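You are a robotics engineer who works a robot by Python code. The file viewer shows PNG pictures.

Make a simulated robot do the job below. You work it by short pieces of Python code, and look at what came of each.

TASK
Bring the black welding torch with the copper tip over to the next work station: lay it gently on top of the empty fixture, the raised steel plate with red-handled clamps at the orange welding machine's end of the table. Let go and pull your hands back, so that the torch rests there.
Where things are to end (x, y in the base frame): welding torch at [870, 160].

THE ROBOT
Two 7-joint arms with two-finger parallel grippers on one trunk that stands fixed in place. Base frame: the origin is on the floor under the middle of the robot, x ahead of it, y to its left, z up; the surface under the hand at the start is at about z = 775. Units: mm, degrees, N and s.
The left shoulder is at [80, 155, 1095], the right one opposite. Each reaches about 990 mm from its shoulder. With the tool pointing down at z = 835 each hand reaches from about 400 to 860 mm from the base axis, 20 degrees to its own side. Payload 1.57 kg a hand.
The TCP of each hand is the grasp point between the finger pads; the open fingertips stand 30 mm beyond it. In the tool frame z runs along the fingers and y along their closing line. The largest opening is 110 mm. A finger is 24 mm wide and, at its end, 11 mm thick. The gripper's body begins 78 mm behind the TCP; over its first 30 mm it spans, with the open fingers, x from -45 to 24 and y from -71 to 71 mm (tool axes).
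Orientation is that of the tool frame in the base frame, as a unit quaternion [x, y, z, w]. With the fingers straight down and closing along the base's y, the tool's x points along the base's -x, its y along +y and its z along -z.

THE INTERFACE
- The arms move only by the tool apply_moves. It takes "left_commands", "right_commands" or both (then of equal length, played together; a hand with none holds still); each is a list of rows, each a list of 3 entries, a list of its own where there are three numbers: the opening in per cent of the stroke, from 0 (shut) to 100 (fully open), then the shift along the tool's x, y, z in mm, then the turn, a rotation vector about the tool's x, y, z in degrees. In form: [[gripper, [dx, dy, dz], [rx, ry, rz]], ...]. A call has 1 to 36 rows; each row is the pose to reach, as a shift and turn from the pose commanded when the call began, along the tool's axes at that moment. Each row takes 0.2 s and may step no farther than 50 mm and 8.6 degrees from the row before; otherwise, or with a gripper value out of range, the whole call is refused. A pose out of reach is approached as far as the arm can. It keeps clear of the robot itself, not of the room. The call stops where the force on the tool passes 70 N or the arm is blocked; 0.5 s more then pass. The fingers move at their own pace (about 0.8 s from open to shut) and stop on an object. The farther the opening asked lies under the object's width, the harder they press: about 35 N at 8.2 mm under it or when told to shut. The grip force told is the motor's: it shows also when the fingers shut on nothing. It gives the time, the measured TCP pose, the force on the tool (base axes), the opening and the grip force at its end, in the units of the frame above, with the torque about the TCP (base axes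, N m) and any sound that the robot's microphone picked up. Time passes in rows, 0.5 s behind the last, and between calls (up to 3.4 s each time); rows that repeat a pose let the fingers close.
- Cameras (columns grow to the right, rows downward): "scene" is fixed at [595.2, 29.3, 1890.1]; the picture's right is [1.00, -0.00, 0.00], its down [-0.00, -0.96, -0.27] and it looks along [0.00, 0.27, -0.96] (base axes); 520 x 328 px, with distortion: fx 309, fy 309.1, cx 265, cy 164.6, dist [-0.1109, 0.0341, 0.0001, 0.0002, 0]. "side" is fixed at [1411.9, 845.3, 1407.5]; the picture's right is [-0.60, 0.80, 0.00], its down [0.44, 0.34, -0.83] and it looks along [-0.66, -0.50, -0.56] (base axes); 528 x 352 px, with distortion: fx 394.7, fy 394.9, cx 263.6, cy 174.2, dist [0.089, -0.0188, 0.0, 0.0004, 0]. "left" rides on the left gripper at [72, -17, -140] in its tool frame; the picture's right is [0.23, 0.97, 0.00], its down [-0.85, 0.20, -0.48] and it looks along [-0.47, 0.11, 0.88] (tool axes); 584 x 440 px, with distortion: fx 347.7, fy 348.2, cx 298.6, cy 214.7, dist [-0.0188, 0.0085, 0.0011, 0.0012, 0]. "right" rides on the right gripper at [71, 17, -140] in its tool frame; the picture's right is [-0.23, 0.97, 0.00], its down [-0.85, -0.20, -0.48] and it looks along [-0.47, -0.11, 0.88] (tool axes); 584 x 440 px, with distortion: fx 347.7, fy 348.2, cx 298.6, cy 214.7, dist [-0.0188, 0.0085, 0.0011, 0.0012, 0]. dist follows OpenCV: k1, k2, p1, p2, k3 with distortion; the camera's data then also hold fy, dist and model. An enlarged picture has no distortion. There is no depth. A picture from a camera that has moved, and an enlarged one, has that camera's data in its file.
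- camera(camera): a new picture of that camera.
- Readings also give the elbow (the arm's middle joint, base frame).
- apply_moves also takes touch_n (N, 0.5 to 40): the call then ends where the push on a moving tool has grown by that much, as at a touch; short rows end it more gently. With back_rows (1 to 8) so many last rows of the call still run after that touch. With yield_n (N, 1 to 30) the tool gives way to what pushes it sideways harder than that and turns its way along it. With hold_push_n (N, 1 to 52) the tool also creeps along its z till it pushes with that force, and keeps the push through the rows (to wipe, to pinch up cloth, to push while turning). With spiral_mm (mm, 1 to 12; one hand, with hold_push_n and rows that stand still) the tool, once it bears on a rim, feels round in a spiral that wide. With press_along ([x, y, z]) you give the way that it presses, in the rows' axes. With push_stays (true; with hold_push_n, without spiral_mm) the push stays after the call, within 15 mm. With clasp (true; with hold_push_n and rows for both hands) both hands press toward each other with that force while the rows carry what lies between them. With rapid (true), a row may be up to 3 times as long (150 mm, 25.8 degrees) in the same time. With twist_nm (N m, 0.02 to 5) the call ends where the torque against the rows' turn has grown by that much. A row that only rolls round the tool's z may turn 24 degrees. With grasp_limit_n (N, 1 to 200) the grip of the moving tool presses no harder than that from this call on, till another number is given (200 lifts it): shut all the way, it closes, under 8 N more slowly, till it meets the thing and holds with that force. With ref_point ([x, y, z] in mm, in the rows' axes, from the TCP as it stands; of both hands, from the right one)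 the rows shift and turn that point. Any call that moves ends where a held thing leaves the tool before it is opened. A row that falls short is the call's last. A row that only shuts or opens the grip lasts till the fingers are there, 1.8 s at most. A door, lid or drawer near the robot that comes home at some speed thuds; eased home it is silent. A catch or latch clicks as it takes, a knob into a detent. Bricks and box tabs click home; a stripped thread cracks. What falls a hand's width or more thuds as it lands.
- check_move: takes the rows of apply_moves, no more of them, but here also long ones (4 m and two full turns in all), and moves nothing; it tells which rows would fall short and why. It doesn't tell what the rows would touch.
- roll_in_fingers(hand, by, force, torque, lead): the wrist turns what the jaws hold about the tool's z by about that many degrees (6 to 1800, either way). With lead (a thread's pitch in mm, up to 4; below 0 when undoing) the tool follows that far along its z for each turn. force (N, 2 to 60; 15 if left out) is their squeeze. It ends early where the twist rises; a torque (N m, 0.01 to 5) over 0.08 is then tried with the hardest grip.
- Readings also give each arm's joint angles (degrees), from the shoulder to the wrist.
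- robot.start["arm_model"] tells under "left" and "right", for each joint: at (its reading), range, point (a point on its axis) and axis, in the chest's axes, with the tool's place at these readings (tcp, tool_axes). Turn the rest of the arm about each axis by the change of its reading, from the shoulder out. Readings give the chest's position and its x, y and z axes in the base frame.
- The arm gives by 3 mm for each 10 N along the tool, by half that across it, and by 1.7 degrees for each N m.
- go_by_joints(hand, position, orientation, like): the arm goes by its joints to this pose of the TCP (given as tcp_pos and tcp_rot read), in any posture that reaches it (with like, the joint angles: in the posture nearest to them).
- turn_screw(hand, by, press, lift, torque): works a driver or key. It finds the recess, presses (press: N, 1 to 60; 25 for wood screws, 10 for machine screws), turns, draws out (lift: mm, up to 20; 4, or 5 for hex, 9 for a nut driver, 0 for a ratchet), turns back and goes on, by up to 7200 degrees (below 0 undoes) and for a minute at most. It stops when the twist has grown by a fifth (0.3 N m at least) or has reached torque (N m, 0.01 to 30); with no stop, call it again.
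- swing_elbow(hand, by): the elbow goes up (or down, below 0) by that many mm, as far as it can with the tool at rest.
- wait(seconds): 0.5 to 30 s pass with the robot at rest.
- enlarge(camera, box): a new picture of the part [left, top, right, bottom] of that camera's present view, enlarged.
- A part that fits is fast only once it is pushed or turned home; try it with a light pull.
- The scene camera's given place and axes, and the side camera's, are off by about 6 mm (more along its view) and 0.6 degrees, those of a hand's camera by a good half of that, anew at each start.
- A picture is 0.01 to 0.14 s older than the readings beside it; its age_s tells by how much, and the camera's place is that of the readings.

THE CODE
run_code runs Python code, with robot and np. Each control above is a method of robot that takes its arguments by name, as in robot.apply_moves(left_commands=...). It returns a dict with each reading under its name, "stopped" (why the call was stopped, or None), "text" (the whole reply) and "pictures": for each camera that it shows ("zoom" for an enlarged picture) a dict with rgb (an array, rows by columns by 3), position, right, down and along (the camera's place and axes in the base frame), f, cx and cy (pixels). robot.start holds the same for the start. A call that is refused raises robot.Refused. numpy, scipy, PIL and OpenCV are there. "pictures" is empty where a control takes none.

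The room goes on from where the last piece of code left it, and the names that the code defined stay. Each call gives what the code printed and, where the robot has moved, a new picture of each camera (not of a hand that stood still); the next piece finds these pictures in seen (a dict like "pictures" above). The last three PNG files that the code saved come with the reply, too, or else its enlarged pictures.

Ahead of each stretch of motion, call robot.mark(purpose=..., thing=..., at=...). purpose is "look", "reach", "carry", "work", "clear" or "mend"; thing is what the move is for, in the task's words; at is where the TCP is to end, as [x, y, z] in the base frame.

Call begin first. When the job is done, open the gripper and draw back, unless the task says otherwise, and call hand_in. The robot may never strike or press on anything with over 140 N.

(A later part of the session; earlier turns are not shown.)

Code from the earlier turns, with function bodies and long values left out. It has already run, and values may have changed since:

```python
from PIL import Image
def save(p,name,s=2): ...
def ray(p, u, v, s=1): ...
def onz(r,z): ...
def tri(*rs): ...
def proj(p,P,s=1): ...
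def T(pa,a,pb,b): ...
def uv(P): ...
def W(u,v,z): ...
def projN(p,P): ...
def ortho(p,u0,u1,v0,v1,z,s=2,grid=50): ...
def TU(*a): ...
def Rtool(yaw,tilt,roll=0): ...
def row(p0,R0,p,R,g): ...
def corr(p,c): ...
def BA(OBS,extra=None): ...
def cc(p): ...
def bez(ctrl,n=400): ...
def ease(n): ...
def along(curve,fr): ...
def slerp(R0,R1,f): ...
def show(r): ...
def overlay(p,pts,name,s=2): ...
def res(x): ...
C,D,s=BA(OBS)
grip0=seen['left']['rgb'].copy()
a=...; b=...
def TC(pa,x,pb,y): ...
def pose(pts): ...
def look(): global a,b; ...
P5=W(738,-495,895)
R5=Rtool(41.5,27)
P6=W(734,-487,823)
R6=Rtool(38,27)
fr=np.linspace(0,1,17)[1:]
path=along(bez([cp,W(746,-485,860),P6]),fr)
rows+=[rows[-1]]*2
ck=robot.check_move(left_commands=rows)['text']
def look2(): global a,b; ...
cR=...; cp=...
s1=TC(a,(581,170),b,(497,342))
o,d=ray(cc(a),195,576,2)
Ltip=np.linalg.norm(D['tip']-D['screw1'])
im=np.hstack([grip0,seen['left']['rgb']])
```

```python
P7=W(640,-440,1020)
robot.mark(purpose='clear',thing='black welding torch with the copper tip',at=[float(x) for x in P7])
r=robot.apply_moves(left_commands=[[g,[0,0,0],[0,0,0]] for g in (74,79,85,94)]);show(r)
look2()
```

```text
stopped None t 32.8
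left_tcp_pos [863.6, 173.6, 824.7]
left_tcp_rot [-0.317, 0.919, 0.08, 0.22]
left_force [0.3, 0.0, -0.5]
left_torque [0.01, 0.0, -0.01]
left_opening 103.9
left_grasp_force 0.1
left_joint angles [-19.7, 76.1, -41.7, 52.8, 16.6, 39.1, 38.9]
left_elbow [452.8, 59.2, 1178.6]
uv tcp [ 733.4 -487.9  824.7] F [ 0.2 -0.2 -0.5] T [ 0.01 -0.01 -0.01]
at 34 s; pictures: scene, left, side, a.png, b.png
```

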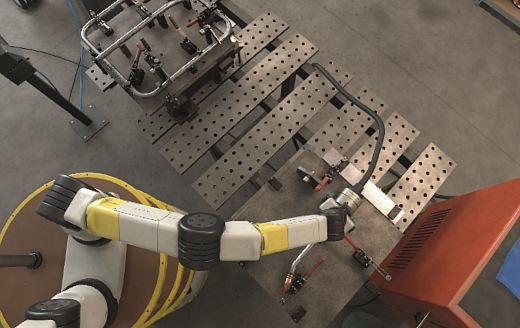

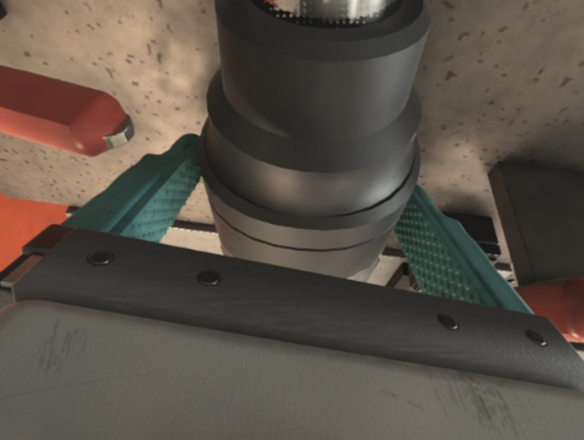

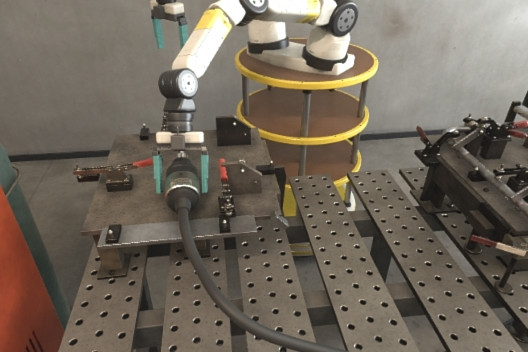

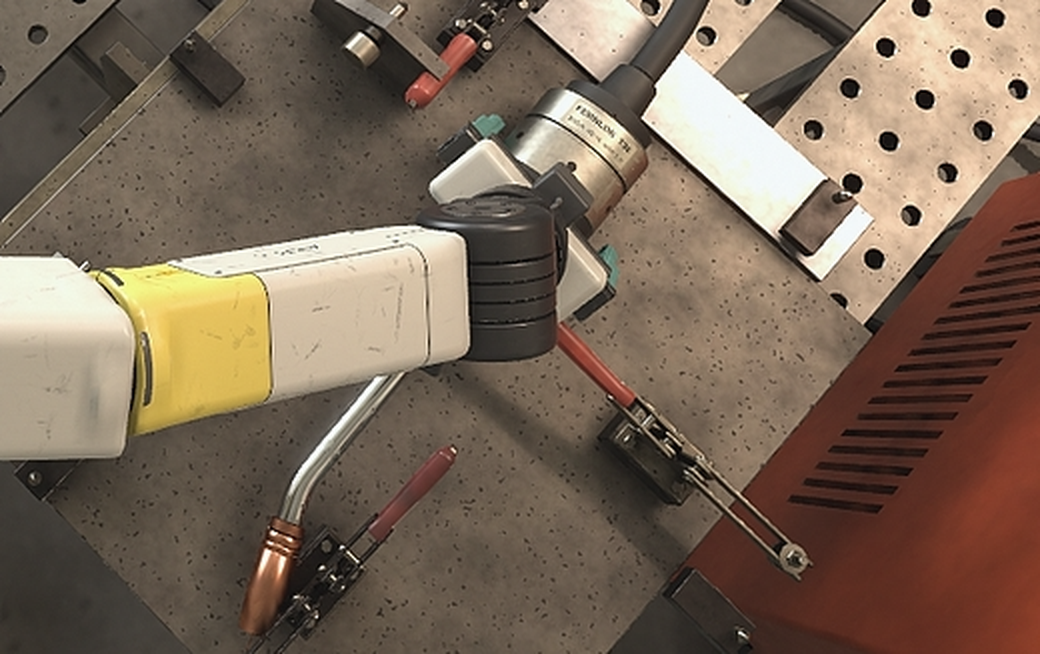

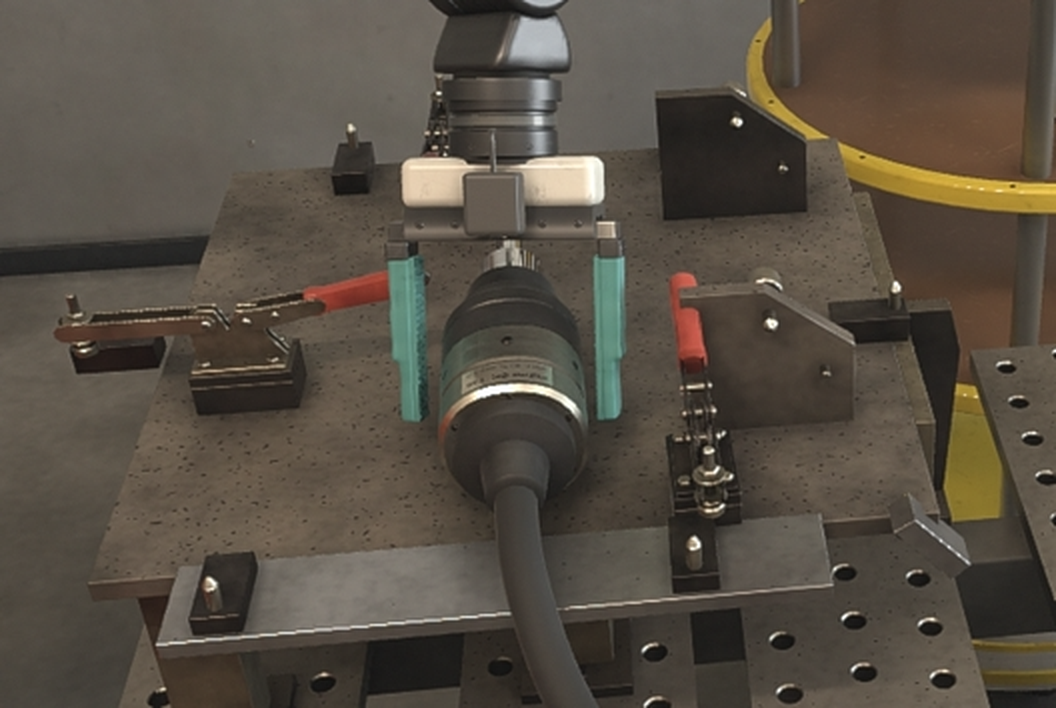

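```python
a_rel,b_rel=a,b
P7=np.array([600,300,1060.]);R7=Rtool(30,10)
fr=ease(16)
path=along(bez([cp,cp+W(-25,3,150),cp+W(-60,60,235),P7]),fr)
rows=[row(cp,cR,p,slerp(cR,R7,max(0,(f_-.3)/.7)),94 if f_<.15 else 100) for p,f_ in zip(path,fr)]
print([tuple(map(float,uv(p))) for p in path[:7]])
ck=robot.check_move(left_commands=rows)['text'];print(ck)
if ck.startswith('every row'):
    robot.mark(purpose='clear',thing='black welding torch with the copper tip',at=[float(x) for x in P7])
    r=robot.apply_moves(left_commands=rows);show(r);cp=P7.copy();cR=R7
    look2()
```

```text
[(733.2, -486.9, 827.8), (730.9, -486.3, 841.2), (727.0, -484.8, 862.1), (721.5, -481.2, 888.8), (714.3, -474.0, 919.8), (705.4, -461.2, 952.7), (694.9, -440.9, 984.1)]
every row is in reach
stopped None t 38.0
left_tcp_pos [600.2, 298.2, 1057.8]
left_tcp_rot [-0.26, 0.962, 0.026, 0.085]
left_force [-0.1, -0.1, 0.2]
left_torque [0.02, 0.01, 0.02]
left_opening 109.9
left_grasp_force 0.3
left_joint angles [-23.5, 24.6, -44.4, 100.1, 7.5, 49.0, 9.0]
left_elbow [262.4, 159.5, 1442.1]
uv tcp [ 635.3 -213.5 1057.8] F [-0.1  0.   0.2] T [ 0.02 -0.01  0.02]
at 38 s; pictures: scene, left, side, a.png, b.png
```

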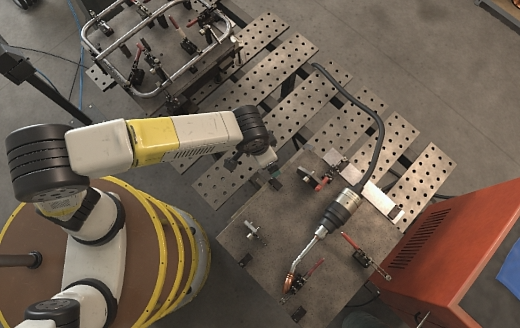

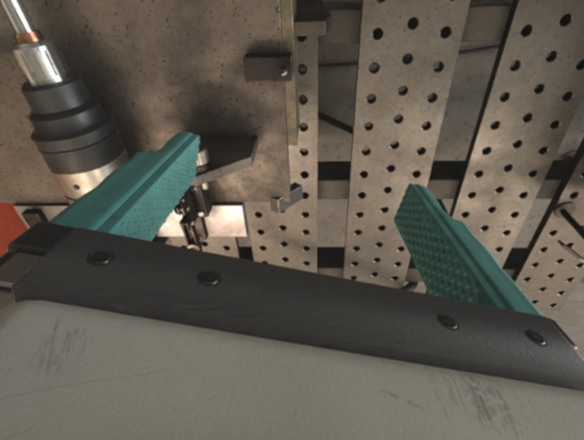

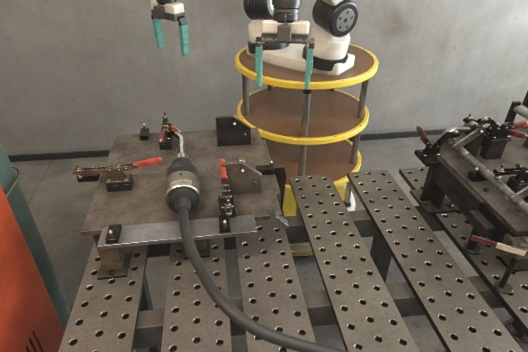

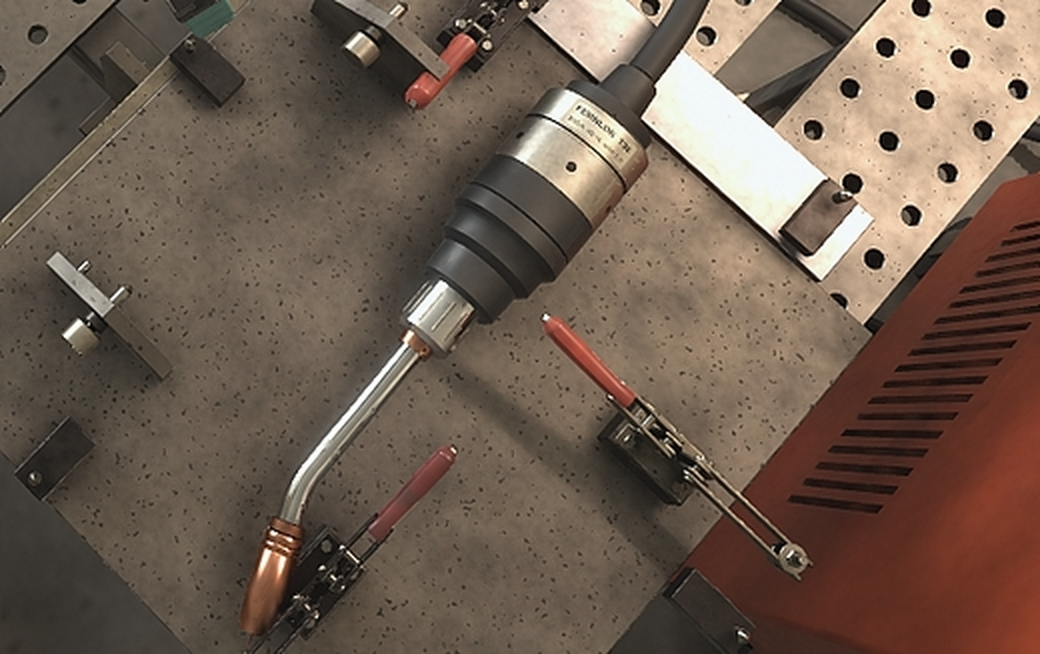

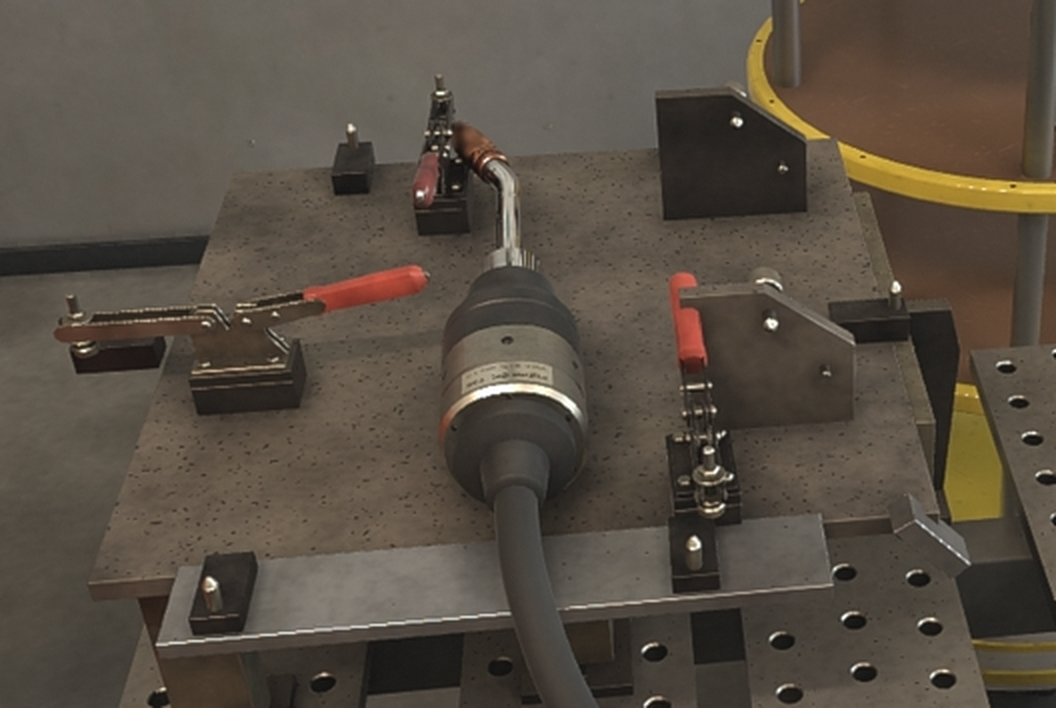

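```python
s1=TC(a,(571,166),b,(507,340));tp=TC(a,(252,630),b,(460,127));print('screw',s1,W(*s1[0]).round(),'tip',tp)
body=onz(ray(cc(a),530,218,2),816);print('body',body.round(),'off target',np.linalg.norm(body[:2]-[870,160]).round(1))
im=np.vstack([np.hstack([robot.start['pictures']['scene']['rgb'],seen['scene']['rgb']]),np.hstack([robot.start['pictures']['side']['rgb'][:,8:],seen['side']['rgb'][:,8:]])]);Image.fromarray(im).save('a.png')
```

```text
screw (array([ 757.2, -488.8,  857.5]), [0.2, 0.2]) [881. 190. 858.] tip (array([ 400.4, -539.7,  819.3]), [0.1, 0.1])
body [862. 161. 816.] off target 8.5
at 38 s; pictures: a.png
```

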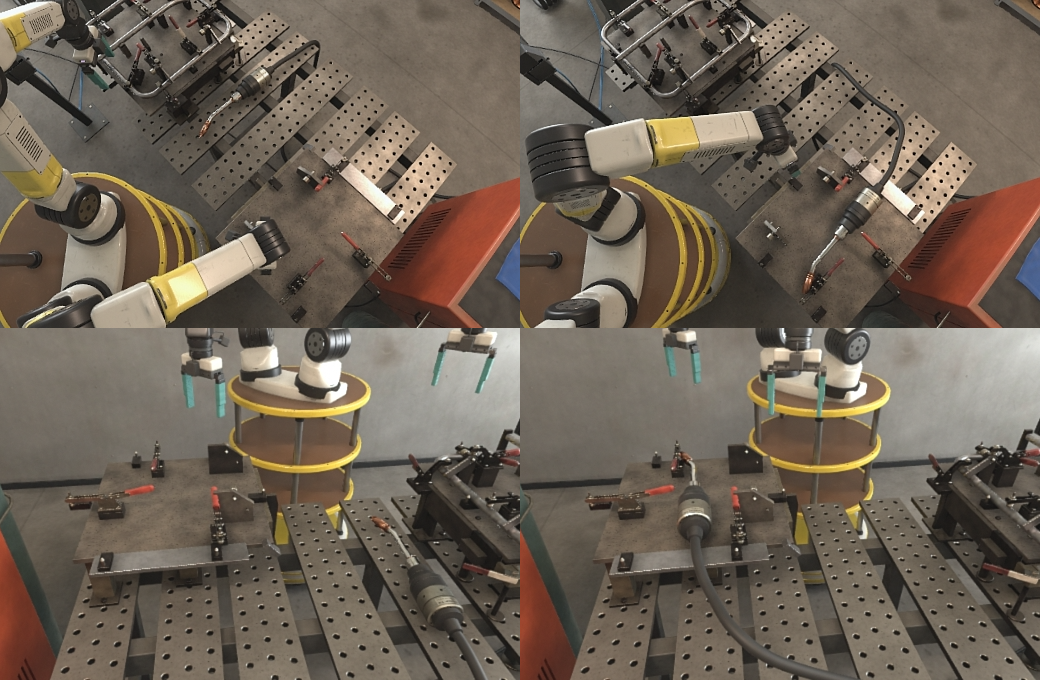

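Request:
hand_in()

```text
Handed in.
```

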